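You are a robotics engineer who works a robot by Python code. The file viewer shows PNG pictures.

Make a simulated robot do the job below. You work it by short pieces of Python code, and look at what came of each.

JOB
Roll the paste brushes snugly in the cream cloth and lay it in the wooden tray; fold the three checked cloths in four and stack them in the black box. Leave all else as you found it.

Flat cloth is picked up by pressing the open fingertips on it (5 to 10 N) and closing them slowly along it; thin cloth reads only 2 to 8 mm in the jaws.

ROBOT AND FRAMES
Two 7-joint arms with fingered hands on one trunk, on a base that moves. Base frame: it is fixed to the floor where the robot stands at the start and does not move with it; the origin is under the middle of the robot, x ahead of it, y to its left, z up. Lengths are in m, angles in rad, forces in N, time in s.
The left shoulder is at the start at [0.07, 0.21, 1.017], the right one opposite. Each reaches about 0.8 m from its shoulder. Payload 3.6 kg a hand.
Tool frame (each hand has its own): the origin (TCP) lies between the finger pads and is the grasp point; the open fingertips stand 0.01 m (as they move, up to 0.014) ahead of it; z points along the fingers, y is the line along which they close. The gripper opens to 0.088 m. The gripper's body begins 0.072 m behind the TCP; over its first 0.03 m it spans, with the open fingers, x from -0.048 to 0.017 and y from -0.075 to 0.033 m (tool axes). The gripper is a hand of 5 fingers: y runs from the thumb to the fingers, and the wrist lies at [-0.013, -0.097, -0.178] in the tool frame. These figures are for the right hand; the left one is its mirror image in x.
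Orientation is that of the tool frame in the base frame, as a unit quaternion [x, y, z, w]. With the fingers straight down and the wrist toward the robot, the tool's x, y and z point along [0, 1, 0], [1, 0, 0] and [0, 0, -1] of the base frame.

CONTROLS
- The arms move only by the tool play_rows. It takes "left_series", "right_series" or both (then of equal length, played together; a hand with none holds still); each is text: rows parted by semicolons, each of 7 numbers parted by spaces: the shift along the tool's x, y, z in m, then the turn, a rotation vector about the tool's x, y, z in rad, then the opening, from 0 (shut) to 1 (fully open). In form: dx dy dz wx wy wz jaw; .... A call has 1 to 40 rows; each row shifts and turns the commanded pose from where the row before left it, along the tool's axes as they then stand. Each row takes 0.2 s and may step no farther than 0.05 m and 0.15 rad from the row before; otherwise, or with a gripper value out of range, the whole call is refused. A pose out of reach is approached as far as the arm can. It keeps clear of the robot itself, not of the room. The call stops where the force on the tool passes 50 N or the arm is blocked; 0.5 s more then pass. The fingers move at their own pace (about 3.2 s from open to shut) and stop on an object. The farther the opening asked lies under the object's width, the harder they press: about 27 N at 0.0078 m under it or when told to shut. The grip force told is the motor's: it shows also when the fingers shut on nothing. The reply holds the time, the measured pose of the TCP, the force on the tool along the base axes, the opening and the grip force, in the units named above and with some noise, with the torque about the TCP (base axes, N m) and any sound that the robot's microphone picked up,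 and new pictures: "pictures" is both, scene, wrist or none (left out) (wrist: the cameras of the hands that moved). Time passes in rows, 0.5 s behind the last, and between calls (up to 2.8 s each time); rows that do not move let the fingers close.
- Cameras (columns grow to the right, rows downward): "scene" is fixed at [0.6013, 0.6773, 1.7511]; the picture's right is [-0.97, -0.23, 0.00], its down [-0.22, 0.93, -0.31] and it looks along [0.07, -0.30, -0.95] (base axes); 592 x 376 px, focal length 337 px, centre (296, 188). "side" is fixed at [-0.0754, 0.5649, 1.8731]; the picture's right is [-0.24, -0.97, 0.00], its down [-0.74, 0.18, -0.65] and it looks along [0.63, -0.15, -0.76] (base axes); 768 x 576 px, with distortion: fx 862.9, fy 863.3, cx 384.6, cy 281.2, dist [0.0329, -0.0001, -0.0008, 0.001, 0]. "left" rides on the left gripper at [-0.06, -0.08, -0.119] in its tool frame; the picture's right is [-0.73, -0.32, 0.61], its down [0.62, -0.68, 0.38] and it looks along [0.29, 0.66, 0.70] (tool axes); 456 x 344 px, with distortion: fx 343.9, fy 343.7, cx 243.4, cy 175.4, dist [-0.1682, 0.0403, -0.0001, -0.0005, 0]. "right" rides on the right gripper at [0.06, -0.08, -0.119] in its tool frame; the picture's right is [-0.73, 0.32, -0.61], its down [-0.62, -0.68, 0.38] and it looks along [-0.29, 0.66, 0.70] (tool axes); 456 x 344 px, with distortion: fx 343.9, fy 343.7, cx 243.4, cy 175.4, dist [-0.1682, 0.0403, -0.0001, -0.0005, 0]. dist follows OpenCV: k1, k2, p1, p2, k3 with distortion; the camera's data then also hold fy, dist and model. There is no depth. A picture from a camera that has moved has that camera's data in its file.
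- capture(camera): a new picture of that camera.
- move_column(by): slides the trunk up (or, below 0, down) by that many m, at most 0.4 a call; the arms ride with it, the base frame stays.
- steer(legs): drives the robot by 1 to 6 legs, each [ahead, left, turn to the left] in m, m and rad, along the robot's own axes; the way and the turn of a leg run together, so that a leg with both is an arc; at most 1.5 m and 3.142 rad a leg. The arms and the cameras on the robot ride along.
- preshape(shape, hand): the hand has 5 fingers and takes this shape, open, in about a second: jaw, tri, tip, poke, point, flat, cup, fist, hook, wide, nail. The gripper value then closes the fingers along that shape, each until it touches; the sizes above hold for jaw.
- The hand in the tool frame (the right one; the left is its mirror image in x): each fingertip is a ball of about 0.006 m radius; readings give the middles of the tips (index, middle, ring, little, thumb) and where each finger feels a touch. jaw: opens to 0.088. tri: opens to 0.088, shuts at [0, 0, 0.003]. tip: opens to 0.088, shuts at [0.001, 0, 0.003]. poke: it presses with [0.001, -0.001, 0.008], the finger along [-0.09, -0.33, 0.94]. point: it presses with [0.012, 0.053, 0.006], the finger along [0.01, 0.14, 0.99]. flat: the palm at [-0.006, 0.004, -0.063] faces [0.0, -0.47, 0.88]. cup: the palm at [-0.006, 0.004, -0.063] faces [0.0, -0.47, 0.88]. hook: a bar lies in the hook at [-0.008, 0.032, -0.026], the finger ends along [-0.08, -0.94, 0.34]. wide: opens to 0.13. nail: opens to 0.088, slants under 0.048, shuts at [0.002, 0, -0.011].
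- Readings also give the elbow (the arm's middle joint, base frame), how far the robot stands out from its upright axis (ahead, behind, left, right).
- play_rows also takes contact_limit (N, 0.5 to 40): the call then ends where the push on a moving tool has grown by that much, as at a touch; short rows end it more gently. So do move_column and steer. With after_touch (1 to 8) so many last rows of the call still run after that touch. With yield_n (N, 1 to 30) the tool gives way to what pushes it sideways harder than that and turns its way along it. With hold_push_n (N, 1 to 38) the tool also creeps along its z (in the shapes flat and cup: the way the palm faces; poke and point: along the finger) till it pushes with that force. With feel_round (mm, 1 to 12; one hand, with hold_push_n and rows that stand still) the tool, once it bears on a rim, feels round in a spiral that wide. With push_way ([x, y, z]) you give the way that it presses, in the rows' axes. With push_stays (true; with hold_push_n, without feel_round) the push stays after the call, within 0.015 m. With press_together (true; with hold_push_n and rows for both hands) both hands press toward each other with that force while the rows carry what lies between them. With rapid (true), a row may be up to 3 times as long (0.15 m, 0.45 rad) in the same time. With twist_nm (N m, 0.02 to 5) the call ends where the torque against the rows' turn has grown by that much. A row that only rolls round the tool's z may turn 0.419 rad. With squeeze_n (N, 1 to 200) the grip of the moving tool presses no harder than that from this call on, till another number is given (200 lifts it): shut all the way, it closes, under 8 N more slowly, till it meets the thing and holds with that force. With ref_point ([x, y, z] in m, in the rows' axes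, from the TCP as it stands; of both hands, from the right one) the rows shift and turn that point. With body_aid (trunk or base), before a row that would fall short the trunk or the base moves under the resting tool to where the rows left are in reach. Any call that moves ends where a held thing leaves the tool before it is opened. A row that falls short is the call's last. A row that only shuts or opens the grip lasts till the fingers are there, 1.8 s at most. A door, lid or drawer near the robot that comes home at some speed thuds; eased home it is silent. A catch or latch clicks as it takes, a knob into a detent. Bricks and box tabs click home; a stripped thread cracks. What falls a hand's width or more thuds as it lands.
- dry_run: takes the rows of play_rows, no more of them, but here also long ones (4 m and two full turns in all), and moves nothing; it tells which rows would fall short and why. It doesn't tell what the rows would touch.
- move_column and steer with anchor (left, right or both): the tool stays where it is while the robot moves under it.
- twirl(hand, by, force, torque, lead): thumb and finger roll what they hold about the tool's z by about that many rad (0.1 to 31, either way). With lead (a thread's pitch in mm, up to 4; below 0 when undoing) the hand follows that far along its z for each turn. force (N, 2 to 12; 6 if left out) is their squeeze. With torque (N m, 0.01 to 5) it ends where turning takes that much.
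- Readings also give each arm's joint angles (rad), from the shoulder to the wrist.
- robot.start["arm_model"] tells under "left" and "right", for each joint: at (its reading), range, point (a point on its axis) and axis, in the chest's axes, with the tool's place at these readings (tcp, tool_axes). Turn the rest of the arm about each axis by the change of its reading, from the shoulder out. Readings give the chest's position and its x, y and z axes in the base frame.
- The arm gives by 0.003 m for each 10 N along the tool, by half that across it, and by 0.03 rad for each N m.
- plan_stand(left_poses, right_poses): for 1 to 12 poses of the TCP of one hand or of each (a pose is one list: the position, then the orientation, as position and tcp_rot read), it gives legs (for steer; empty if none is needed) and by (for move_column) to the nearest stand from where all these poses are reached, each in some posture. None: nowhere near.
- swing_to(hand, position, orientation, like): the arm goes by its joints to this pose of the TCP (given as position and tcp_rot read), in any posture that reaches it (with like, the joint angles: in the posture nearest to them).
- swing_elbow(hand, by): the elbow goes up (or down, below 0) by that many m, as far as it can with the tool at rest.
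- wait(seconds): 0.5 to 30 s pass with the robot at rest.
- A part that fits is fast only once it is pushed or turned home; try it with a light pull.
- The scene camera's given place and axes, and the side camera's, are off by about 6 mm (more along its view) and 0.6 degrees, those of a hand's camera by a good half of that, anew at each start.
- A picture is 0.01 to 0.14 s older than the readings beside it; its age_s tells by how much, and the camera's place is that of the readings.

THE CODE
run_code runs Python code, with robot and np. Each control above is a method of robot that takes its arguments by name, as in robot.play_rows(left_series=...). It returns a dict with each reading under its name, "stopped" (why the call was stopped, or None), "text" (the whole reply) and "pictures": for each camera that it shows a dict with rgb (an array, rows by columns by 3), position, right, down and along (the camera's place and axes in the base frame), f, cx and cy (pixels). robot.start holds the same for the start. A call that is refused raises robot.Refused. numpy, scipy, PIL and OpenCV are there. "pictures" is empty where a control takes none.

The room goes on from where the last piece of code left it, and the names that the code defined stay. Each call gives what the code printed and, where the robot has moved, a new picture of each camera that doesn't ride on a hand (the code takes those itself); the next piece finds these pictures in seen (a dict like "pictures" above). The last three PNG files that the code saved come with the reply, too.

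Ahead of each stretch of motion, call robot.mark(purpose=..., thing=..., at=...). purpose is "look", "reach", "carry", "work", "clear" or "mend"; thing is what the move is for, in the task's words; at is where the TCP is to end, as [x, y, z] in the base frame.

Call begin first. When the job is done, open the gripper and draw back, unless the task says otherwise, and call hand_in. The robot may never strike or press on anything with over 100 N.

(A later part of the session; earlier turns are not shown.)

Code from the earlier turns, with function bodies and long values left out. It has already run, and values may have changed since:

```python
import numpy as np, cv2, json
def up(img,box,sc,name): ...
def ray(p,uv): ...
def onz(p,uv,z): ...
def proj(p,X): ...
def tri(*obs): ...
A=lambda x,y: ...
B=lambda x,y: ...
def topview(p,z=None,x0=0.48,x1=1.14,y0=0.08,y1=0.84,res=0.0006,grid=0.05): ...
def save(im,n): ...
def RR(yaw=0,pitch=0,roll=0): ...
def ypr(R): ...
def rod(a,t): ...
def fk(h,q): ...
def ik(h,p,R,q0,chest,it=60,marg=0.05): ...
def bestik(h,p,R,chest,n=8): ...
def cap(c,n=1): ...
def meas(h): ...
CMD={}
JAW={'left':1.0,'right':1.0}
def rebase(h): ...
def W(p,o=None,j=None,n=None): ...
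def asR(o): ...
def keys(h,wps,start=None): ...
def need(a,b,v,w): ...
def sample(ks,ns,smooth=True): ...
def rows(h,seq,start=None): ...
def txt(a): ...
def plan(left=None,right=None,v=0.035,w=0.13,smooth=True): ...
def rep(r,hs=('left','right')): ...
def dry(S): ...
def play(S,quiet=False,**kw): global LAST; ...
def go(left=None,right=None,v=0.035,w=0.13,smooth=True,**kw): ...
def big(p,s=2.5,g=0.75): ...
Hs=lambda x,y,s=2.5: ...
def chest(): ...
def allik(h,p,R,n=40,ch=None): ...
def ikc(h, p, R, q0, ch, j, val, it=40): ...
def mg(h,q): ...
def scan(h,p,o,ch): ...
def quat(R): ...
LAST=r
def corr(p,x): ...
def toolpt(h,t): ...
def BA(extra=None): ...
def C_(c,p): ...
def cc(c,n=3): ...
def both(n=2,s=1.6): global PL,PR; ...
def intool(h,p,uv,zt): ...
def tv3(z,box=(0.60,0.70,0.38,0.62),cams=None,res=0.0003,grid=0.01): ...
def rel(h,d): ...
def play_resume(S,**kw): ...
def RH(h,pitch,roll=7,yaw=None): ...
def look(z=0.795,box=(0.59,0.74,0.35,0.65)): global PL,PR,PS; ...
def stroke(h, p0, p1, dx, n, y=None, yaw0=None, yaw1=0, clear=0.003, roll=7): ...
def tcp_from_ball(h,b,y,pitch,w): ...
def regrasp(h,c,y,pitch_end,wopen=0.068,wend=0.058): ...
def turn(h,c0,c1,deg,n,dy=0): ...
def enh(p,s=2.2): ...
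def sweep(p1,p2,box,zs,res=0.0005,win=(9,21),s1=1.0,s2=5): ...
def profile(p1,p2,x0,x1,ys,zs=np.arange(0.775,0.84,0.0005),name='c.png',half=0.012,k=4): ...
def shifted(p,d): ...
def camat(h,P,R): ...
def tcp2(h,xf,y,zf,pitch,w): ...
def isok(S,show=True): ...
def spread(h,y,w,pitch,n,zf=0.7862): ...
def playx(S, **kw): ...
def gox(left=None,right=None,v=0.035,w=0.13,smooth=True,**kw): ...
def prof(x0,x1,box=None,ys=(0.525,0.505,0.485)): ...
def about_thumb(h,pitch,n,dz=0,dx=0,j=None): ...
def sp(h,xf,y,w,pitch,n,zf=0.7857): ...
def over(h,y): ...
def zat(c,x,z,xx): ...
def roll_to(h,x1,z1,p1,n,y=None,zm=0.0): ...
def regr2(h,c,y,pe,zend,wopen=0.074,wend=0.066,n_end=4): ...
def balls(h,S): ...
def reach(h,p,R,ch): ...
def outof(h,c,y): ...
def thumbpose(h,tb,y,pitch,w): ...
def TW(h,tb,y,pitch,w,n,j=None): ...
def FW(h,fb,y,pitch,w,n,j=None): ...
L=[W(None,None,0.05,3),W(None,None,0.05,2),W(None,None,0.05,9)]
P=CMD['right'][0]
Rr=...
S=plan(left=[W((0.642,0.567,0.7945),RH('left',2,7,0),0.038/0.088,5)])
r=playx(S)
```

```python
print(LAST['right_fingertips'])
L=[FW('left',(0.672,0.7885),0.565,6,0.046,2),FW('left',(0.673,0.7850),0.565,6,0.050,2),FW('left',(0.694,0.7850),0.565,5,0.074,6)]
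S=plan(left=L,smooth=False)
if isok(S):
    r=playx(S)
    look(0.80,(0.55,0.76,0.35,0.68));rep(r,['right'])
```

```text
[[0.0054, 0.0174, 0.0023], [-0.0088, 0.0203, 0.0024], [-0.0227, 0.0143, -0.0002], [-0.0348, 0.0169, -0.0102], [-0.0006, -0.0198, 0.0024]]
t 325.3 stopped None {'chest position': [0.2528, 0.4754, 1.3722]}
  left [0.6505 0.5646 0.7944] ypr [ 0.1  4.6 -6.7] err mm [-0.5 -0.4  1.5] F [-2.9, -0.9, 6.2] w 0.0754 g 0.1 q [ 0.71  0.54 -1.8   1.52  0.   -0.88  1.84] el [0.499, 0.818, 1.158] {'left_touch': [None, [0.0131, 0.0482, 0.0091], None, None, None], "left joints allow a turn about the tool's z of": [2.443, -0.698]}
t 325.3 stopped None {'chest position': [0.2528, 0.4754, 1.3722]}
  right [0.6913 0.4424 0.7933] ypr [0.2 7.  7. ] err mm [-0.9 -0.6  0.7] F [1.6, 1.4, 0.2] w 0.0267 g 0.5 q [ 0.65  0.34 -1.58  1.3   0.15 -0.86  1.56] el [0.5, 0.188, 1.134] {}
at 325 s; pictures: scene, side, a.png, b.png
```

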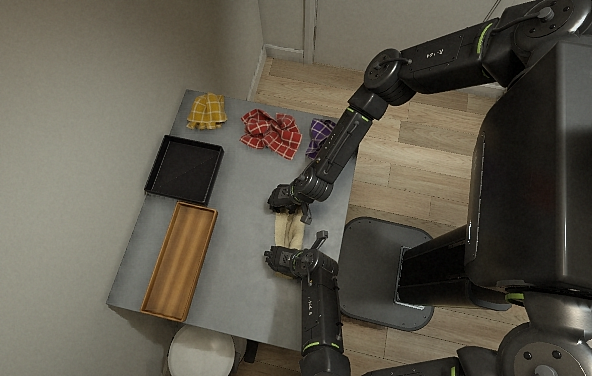

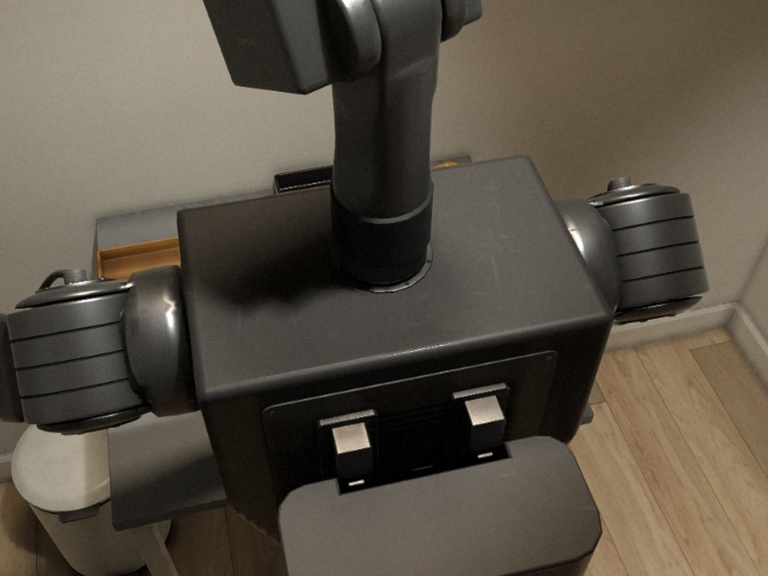

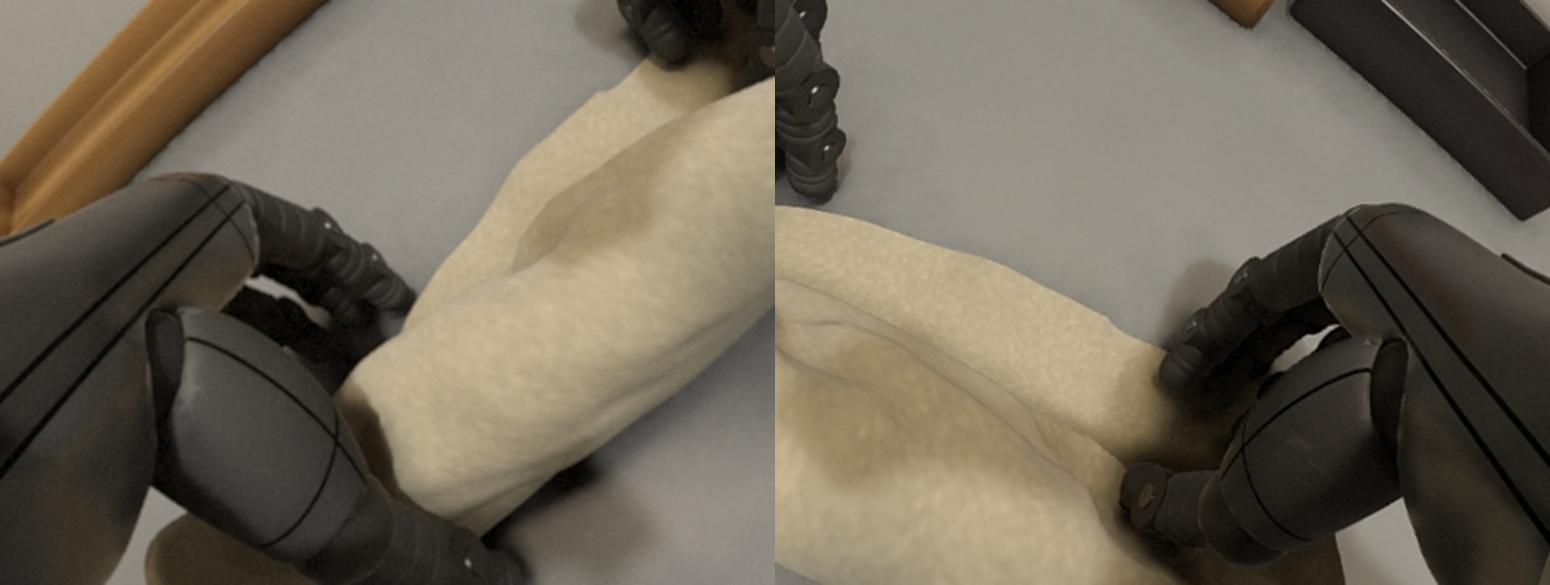

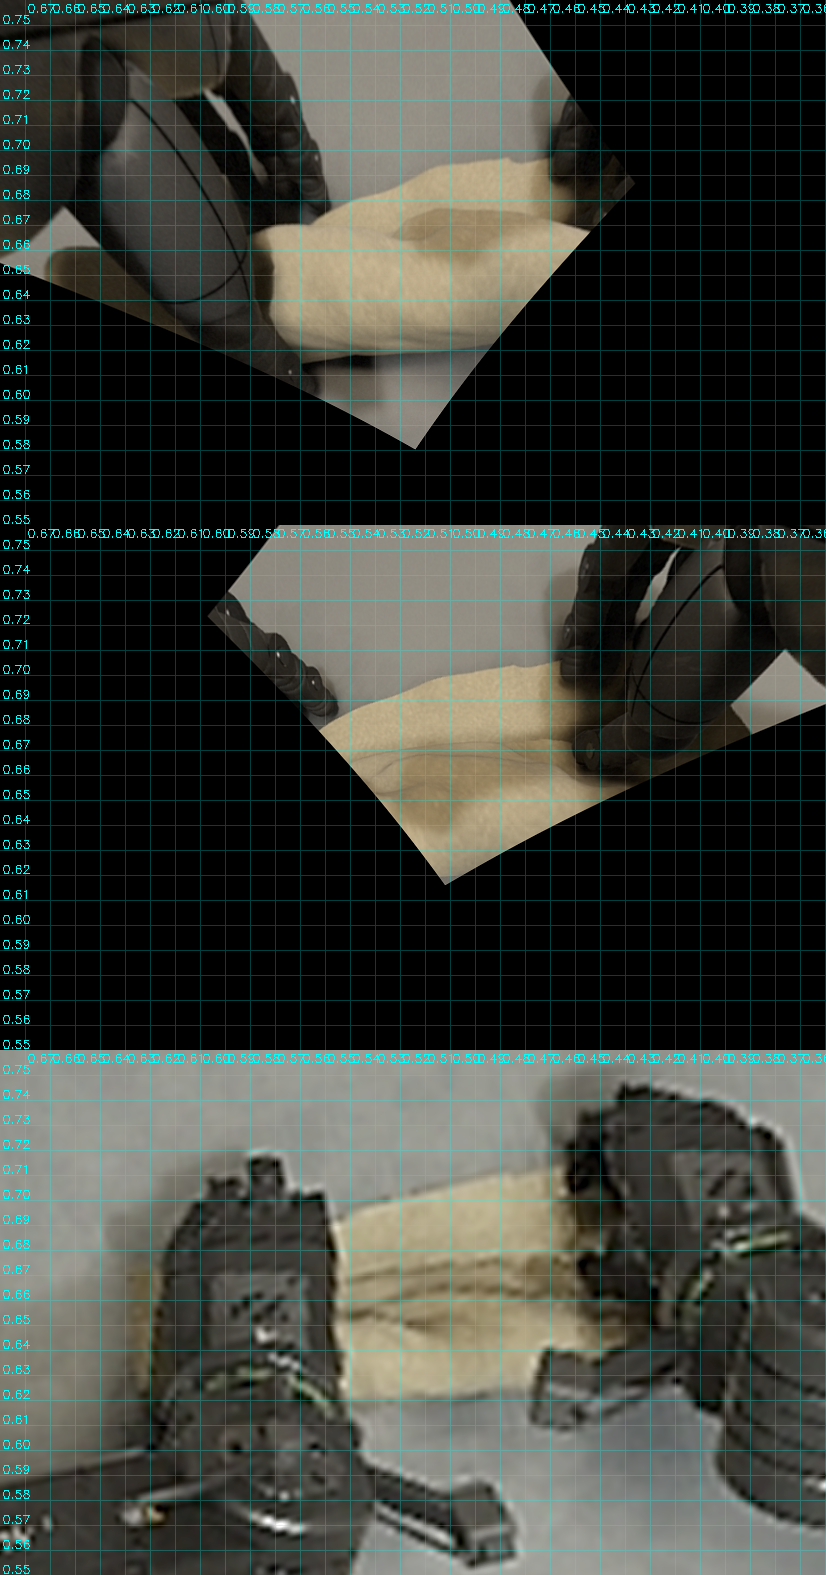

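```python
save(tv3(0.784,(0.60,0.74,0.42,0.66),res=0.0003),'a.png')
```

```text
at 325 s; pictures: a.png
```

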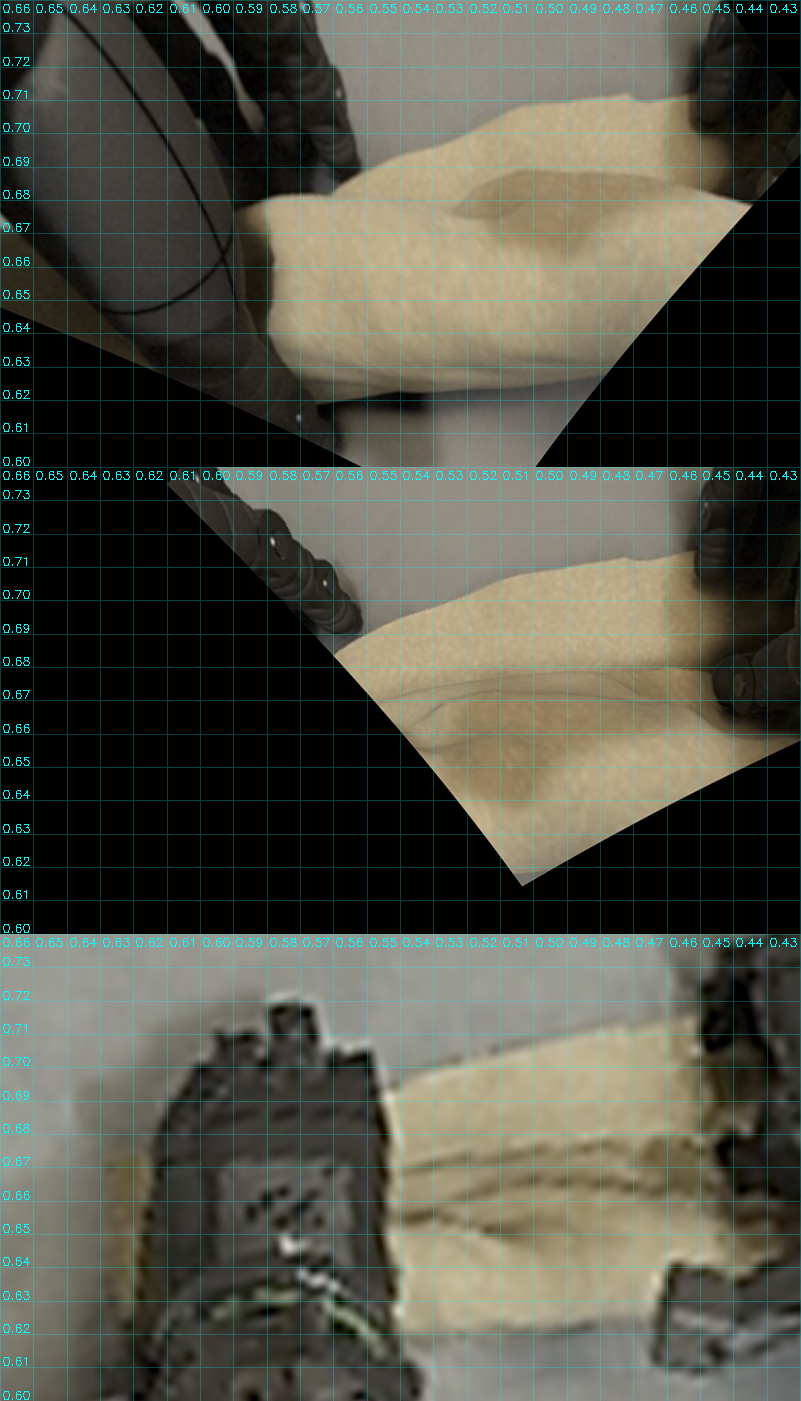

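```python
JAW['right']=0.028/0.088
P=CMD['right'][0]
Rr=[W(P+[0.003,0,0.010],None,None,2),W((0.690,0.440,0.826),RH('right',4,7,0),0.038/0.088,2),W((0.665,0.436,0.834),RH('right',-6,7,0),0.046/0.088,2),W((0.644,0.435,0.826),RH('right',-12,7,0),0.048/0.088,2),
    W((0.642,0.435,0.7985),RH('right',-12,7,0),0.044/0.088,4),W((0.642,0.435,0.7965),RH('right',-12,7,0),0.020/0.088,5)]
PLc=CMD['left'][0]
L=[W(PLc+[0.002,0,0.010],None,None,2),W((0.655,0.565,0.830),RH('left',8,7,0),0.064/0.088,2),W((0.668,0.562,0.840),RH('left',14,7,0),0.052/0.088,2),W((0.678,0.558,0.840),RH('left',22,7,0),0.040/0.088,2),
   FW('left',(0.686,0.822),0.550,34,0.018,4),FW('left',(0.683,0.800),0.546,37,0.011,5)]
S=plan(L,Rr)
balls('left',S)
if isok(S):
    r=playx(S,squeeze_n=6)
    look(0.79,(0.55,0.76,0.35,0.68))
```

```text
[0.695 0.789] [0.608 0.797] 5
[0.696 0.796] [0.609 0.804] 5
[0.694 0.809] [0.613 0.818] 7
[0.693 0.822] [0.616 0.832] 8
[0.695 0.827] [0.625 0.841] 11
[0.699 0.829] [0.636 0.845] 14
[0.702 0.828] [0.645 0.846] 18
[0.701 0.827] [0.652 0.847] 22
[0.698 0.827] [0.655 0.847] 25
[0.694 0.826] [0.657 0.845] 28
[0.69  0.824] [0.659 0.843] 31
[0.687 0.823] [0.661 0.84 ] 34
[0.686 0.82 ] [0.662 0.837] 35
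[0.685 0.817] [0.662 0.833] 35
[0.685 0.812] [0.663 0.828] 36
[0.684 0.807] [0.664 0.822] 36
[0.684 0.801] [0.664 0.815] 37
t 329.3 stopped None {'chest position': [0.252, 0.4753, 1.3718]}
  left [0.6752 0.5455 0.8105] ypr [ 0.4 36.9 -6.7] err mm [-0.7 -0.5  0. ] F [-3.5, -1.3, 0.6] w 0.0118 g 0.0 q [ 0.94  0.34 -1.81  1.13  1.19 -0.87  1.06] el [0.559, 0.76, 1.189] {"left joints allow a turn about the tool's z of": [1.047, -1.047]}
  right [0.641  0.4357 0.8017] ypr [  0.3 -12.2   7.1] err mm [-1.   0.7  5.2] F [-1.6, -1.1, 15.8] w 0.0288 g 6.3 q [ 0.46  0.43 -1.63  1.49 -0.51 -1.02  1.93] el [0.447, 0.162, 1.111] {'right_touch': [[0.0051, 0.0146, 0.0002], None, None, None, [-0.0006, -0.0115, 0.0063]], "right joints allow a turn about the tool's z of": [1.222, -3.316]}
at 329 s; pictures: scene, side, a.png, b.png
```

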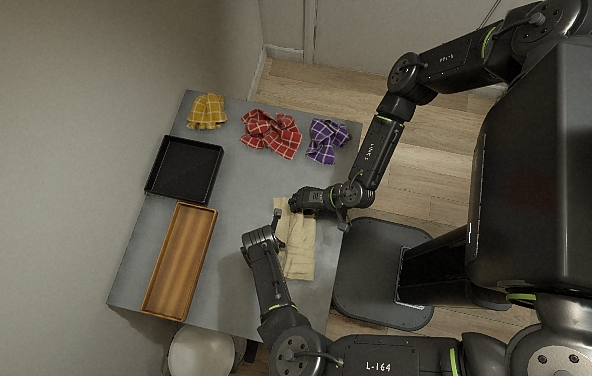

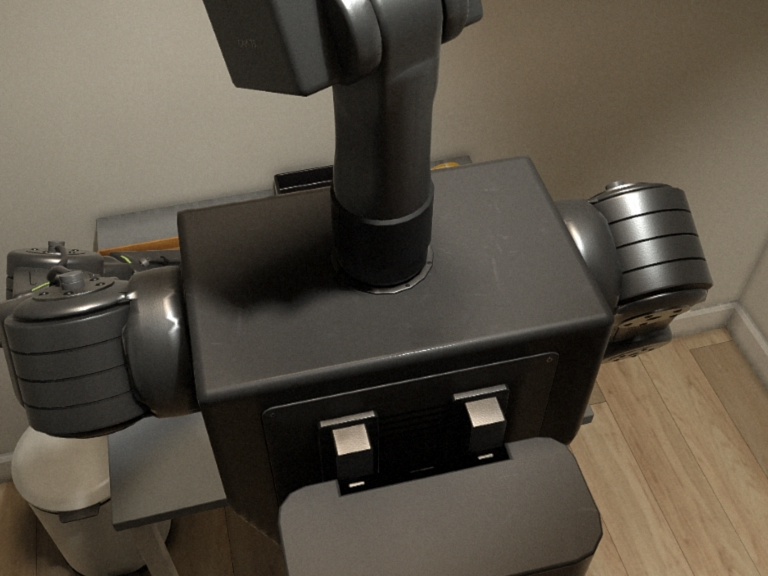

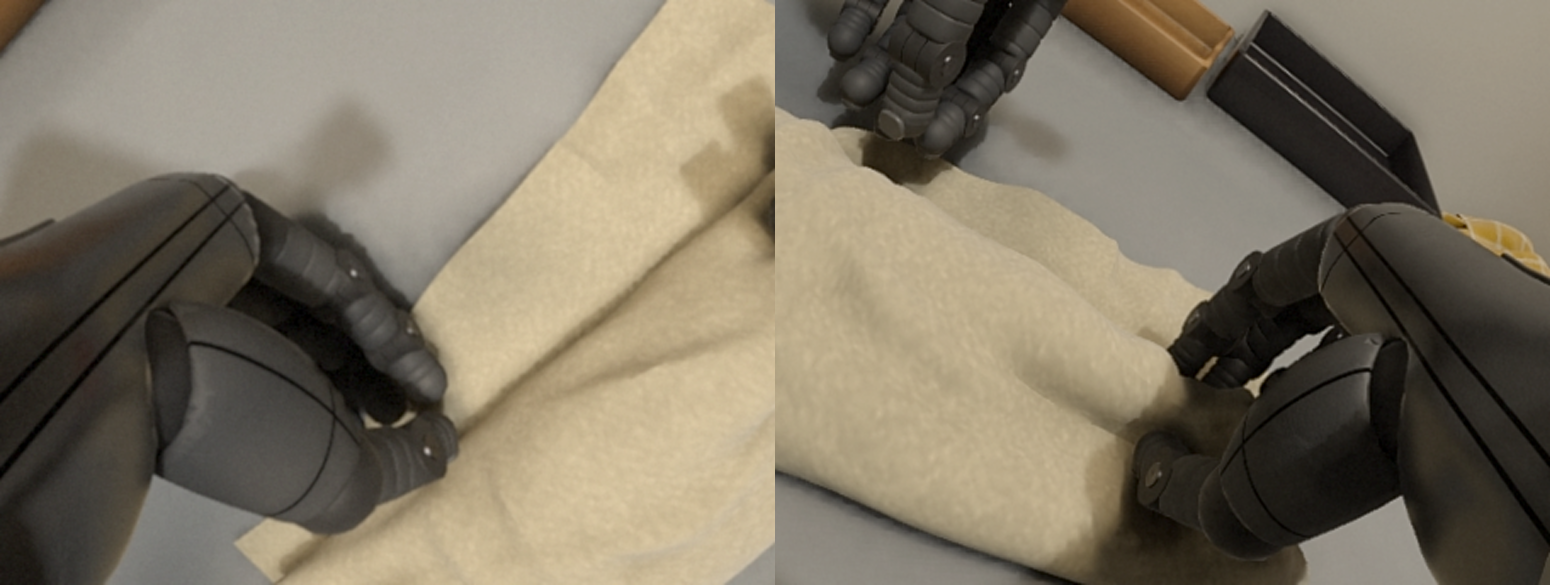

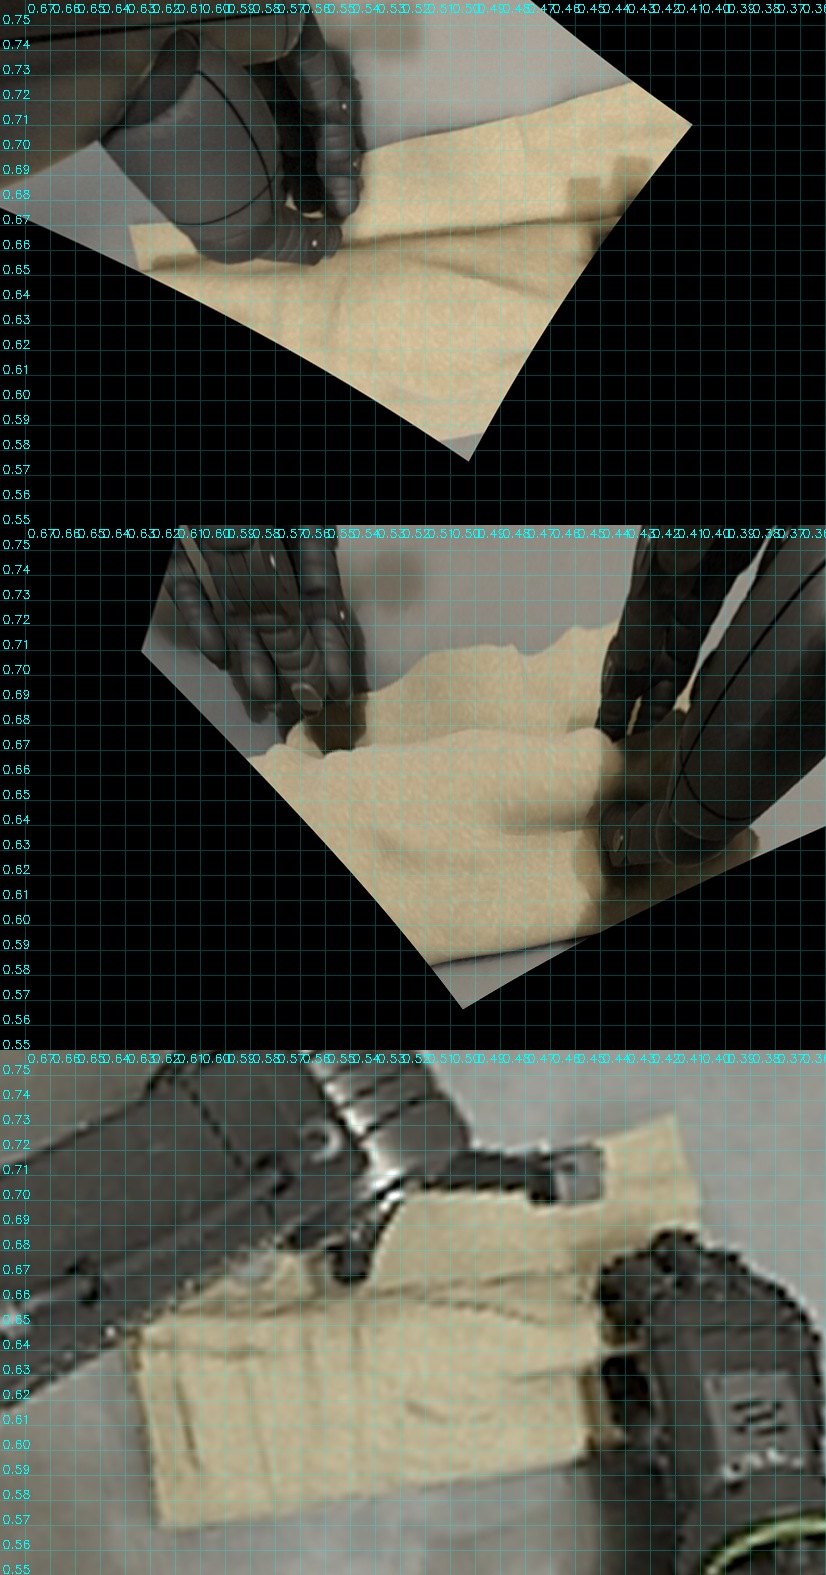

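```python
robot.mark(purpose='mend',thing='cream cloth',at=[0.66,0.548,0.793])
JAW['right']=0.031/0.088
P=CMD['right'][0]
Rr=[W(P+[0,0,0.012],None,0.040/0.088,2),W((0.655,0.432,0.822),RH('right',-9,7,3),0.040/0.088,2),W((0.690,0.425,0.826),RH('right',-4,7,8),0.038/0.088,3),W((0.700,0.422,0.820),RH('right',-3,7,10),0.036/0.088,4),W(None,None,None,4)]
L=[FW('left',(0.683,0.792),0.548,26,0.006,2),FW('left',(0.683,0.7852),0.548,19,0.005,2),FW('left',(0.683,0.7852),0.548,11,0.016,3),FW('left',(0.683,0.7852),0.548,7,0.028,4),FW('left',(0.683,0.7852),0.548,5.5,0.042,4)]
S=plan(L,Rr)
if isok(S):
    r=playx(S,squeeze_n=20)
    look(0.785,(0.55,0.76,0.35,0.68))
```

```text
t 333.0 stopped None {'chest position': [0.2538, 0.4752, 1.3713]}
  left [0.657  0.5465 0.793 ] ypr [ 0.   5.  -7.1] err mm [ 1.  -1.5  1.1] F [0.5, -0.4, 4.0] w 0.0378 g 5.9 q [ 0.73  0.49 -1.81  1.49  0.04 -0.88  1.84] el [0.507, 0.803, 1.155] {"left joints allow a turn about the tool's z of": [2.269, -2.094]}
  right [0.7    0.4214 0.8196] ypr [10.1 -3.3  7. ] err mm [ 0.  -0.6 -0.4] F [0.4, 0.4, 0.4] w 0.0357 g 0.0 q [ 0.69  0.48 -1.66  1.46 -0.08 -0.77  1.63] el [0.498, 0.146, 1.15] {"right joints allow a turn about the tool's z of": [2.443, -2.269]}
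at 334 s; pictures: scene, side, a.png, b.png
```

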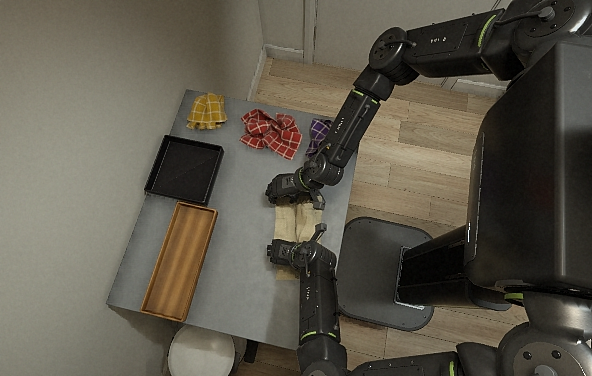

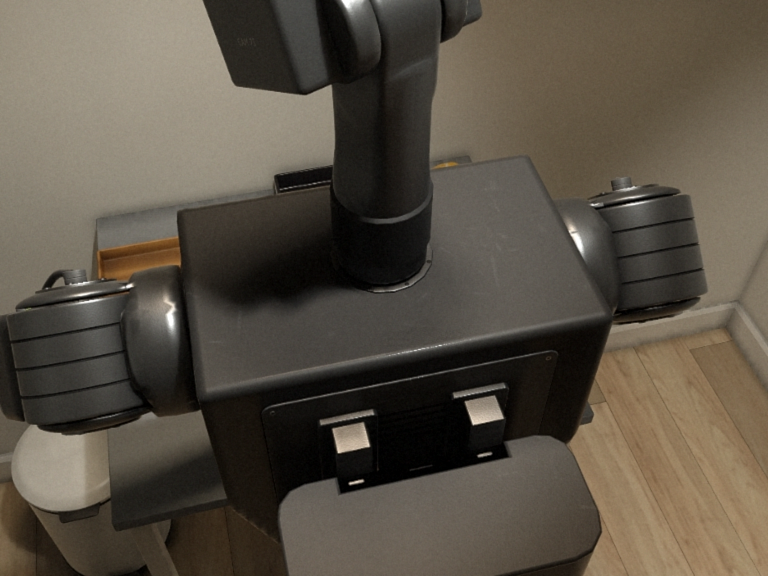

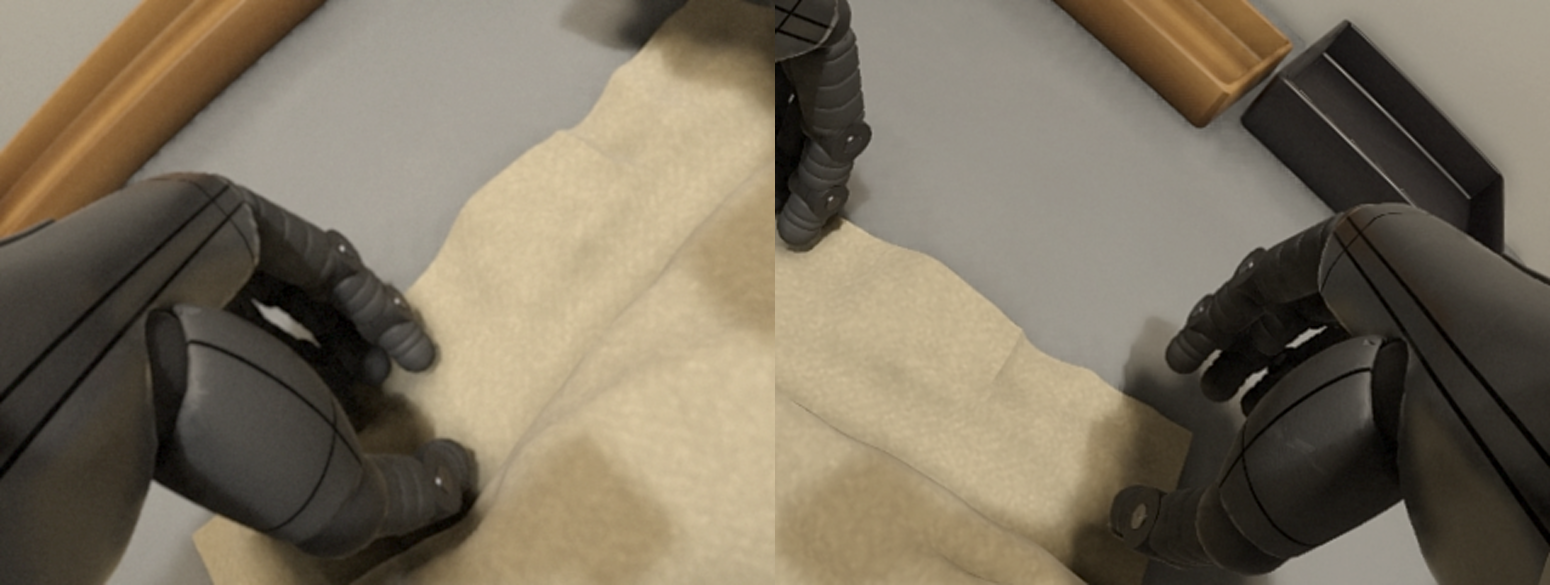

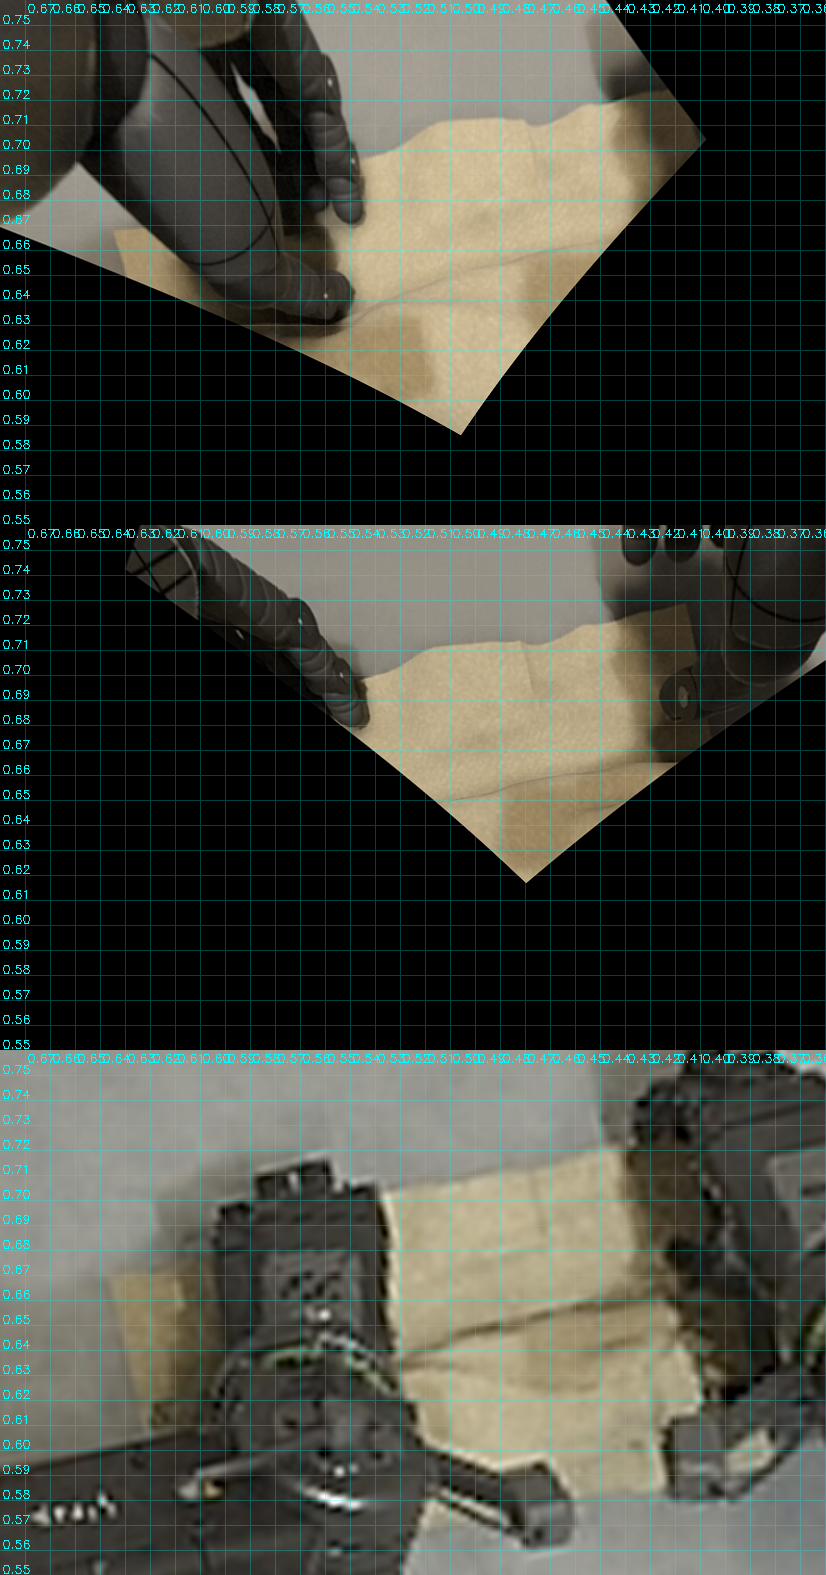

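```python
robot.mark(purpose='mend',thing='cream cloth',at=[0.647,0.602,0.792])
JAW['left']=0.040/0.088
P=CMD['left'][0]
QL=RH('left',-1.5,3,14);QR=RH('right',-1.5,3,14)
L=[W(P+[0.002,0,0.012],None,0.036/0.088,2),W((0.655,0.585,0.810),RH('left',1,4,10),None,3),W((0.646,0.601,0.803),QL,None,2),W((0.645,0.602,0.7920),QL,None,3)]
Rr=[W(None,None,None,2),W((0.694,0.434,0.812),RH('right',-2,5,12),None,3),W((0.690,0.441,0.803),QR,None,2),W((0.690,0.441,0.7920),QR,0.036/0.088,3)]
S=plan(L,Rr)
if isok(S):
    r=playx(S)
    look(0.785,(0.55,0.76,0.35,0.68))
```

```text
t 334.8 stopped stopped in row 4 (left hand): the held thing left the tool; the commanded pose is now the measured one {'chest position': [0.2541, 0.4755, 1.3713], 'stopped in row 4 (left hand)': 'the held thing left the tool; the commanded pose is now the measured one'}
  left [0.6574 0.5553 0.8064] ypr [ 3.5  3.8 -5.6] err mm [ 12.4 -46.7  14.4] F [-0.2, -0.7, -0.6] w 0.0344 g 0.0 q [ 0.72  0.52 -1.78  1.56  0.02 -0.98  1.86] el [0.504, 0.811, 1.157] {"left joints allow a turn about the tool's z of": [2.967, -1.745]}
  right [0.6985 0.4238 0.8181] ypr [10.6 -2.8  6.3] err mm [  8.5 -17.2  26.1] F [1.0, 0.1, 0.0] w 0.0357 g 0.0 q [ 0.69  0.48 -1.67  1.46 -0.06 -0.77  1.61] el [0.5, 0.149, 1.15] {"right joints allow a turn about the tool's z of": [0.873, -2.269]}
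t 336.7 stopped None {'chest position': [0.2539, 0.4757, 1.3713]}
  left [0.6449 0.6023 0.7923] ypr [14.3 -1.5 -3. ] err mm [-0.1  0.3  0.3] F [0.0, 0.0, 0.2] w 0.0344 g 0.0 q [ 0.63  0.56 -1.76  1.56 -0.14 -1.13  2.04] el [0.48, 0.823, 1.146] {"left joints allow a turn about the tool's z of": [6.109, -0.524]}
  right [0.6899 0.4409 0.7923] ypr [13.9 -1.3  3. ] err mm [-0.1 -0.1  0.3] F [0.8, 0.3, 0.2] w 0.0357 g 0.0 q [ 0.68  0.38 -1.7   1.34 -0.06 -0.76  1.56] el [0.501, 0.177, 1.138] {"right joints allow a turn about the tool's z of": [1.047, -1.92]}
at 337 s; pictures: scene, side, a.png, b.png
```

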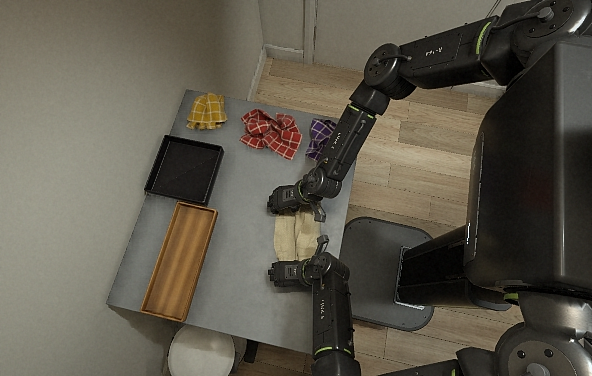

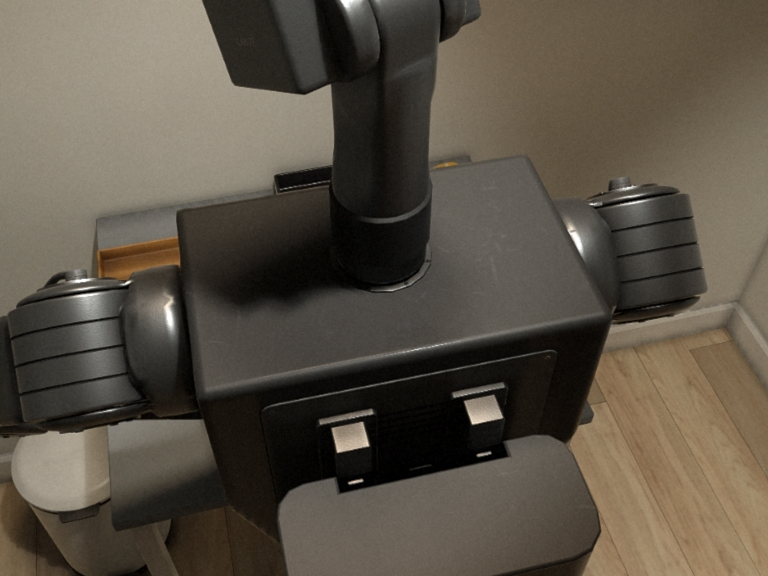

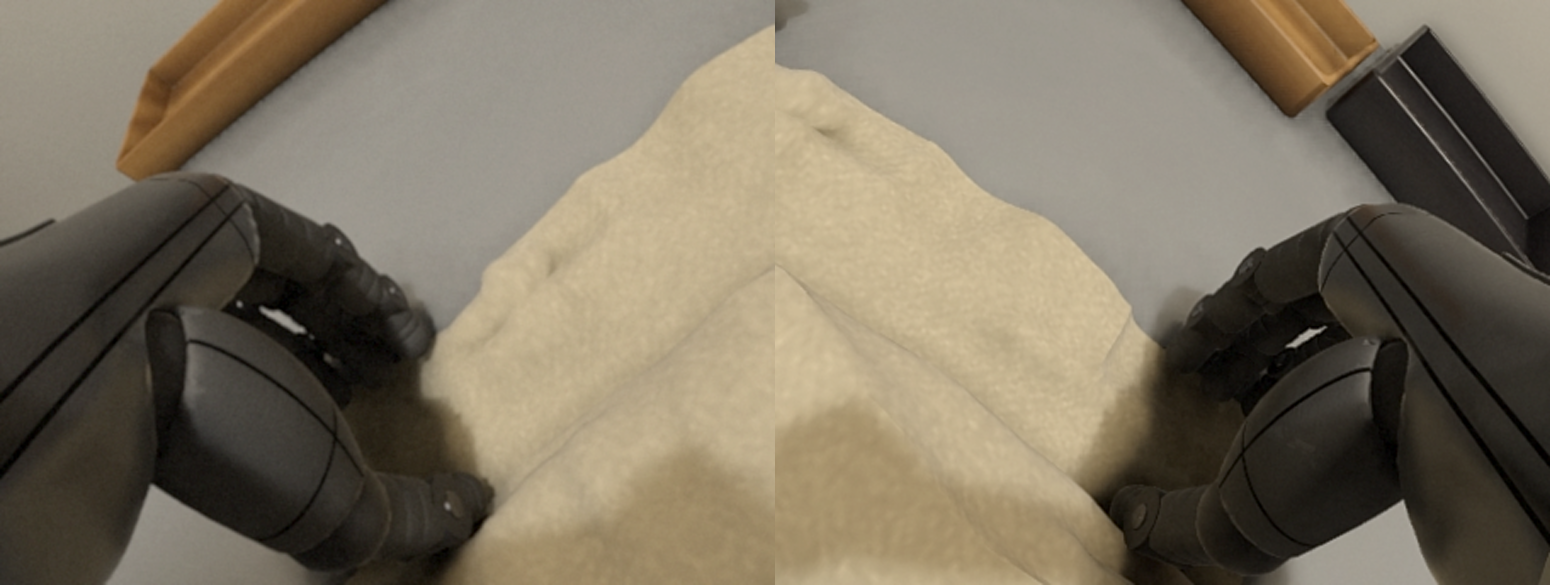

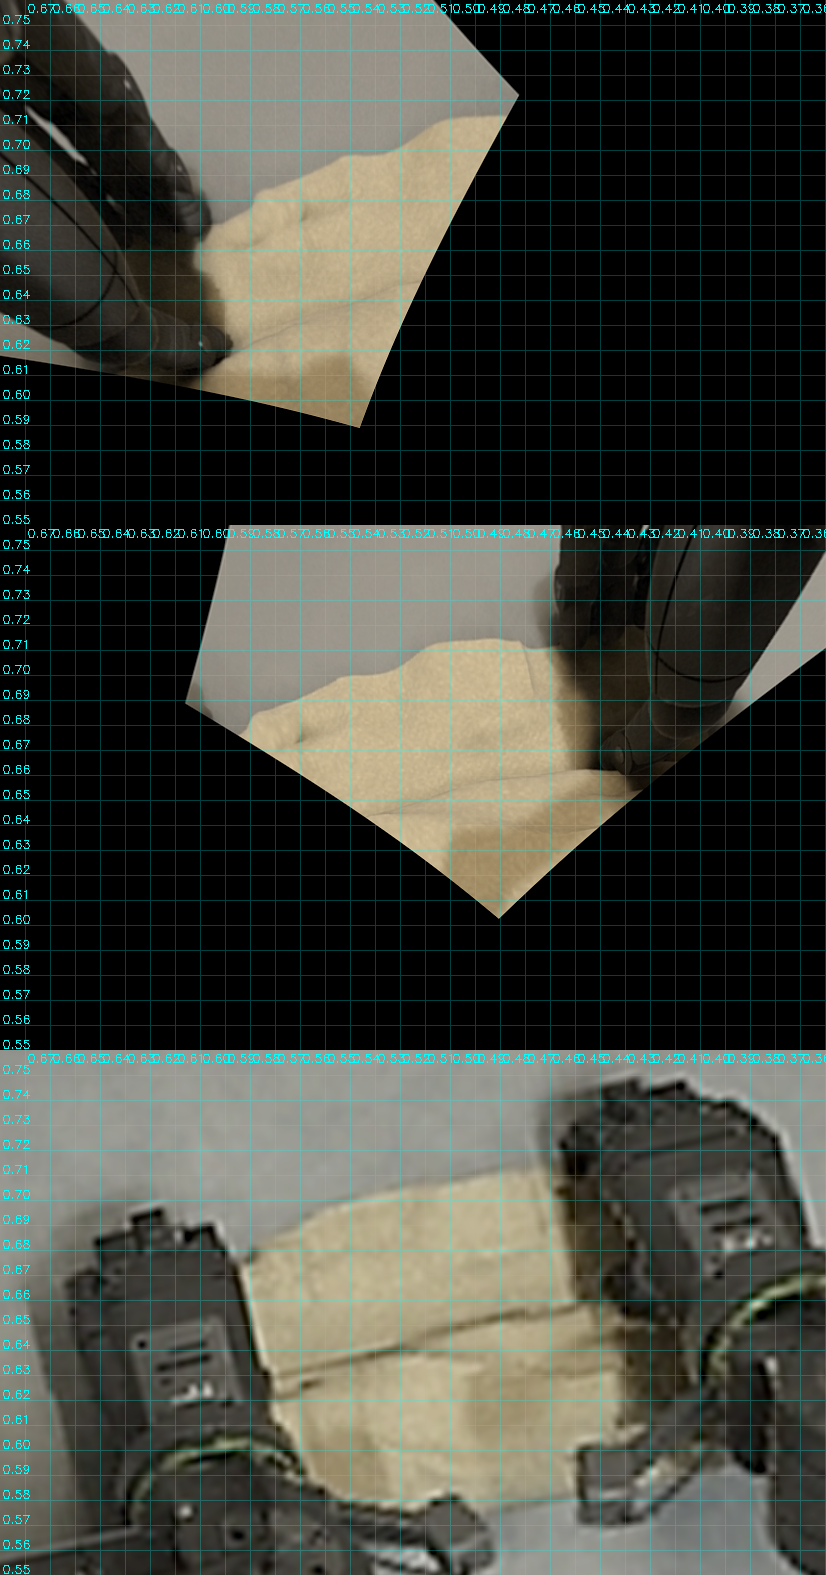

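```python
def pinch(hs,shift,push=7,sq=20,npress=4,nclose=9):
    S={}
    for h in hs:
        P,R=CMD[h];j=JAW[h];u=R[:,1].copy();u[2]=0;u/=np.linalg.norm(u)
        S[h]=[(P,R,j)]*npress+[(P+u*shift[h]*t,R,max(0,j*(1-t*1.15))) for t in np.linspace(0,1,nclose+1)[1:]]+[(P+u*shift[h],R,0)]
    return playx(S,hold_push_n=push,squeeze_n=sq)
u=np.array([0.97,0.24,0])
go(left=[W(CMD['left'][0]-0.009*u+[0,0,0.002],None,None,1),W(CMD['left'][0]-0.009*u,None,None,1)],right=[W(CMD['right'][0]-0.003*u+[0,0,0.001],None,None,1),W(CMD['right'][0]-0.003*u,None,None,1)],quiet=True)
r=pinch(['left','right'],{'left':-0.004,'right':-0.004})
look(0.785,(0.55,0.76,0.35,0.68))
```

```text
t 343.7 stopped None {'chest position': [0.2518, 0.4757, 1.3715]}
  left [0.6333 0.5987 0.7884] ypr [14.2 -1.8 -3.2] err mm [0. 0. 0.] F [1.1, 0.8, 9.5] w 0.0055 g 19.3 q [ 0.6   0.55 -1.76  1.56 -0.17 -1.14  2.05] el [0.474, 0.821, 1.141] {"left joints allow a turn about the tool's z of": [6.109, -0.524]}
  right [0.684  0.4405 0.7894] ypr [13.9 -1.6  3.2] err mm [0. 0. 0.] F [1.4, 0.2, 8.5] w 0.004 g 20.0 q [ 0.66  0.38 -1.69  1.33 -0.08 -0.76  1.57] el [0.497, 0.176, 1.135] {"right joints allow a turn about the tool's z of": [1.047, -1.92]}
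at 344 s; pictures: scene, side, a.png, b.png
```

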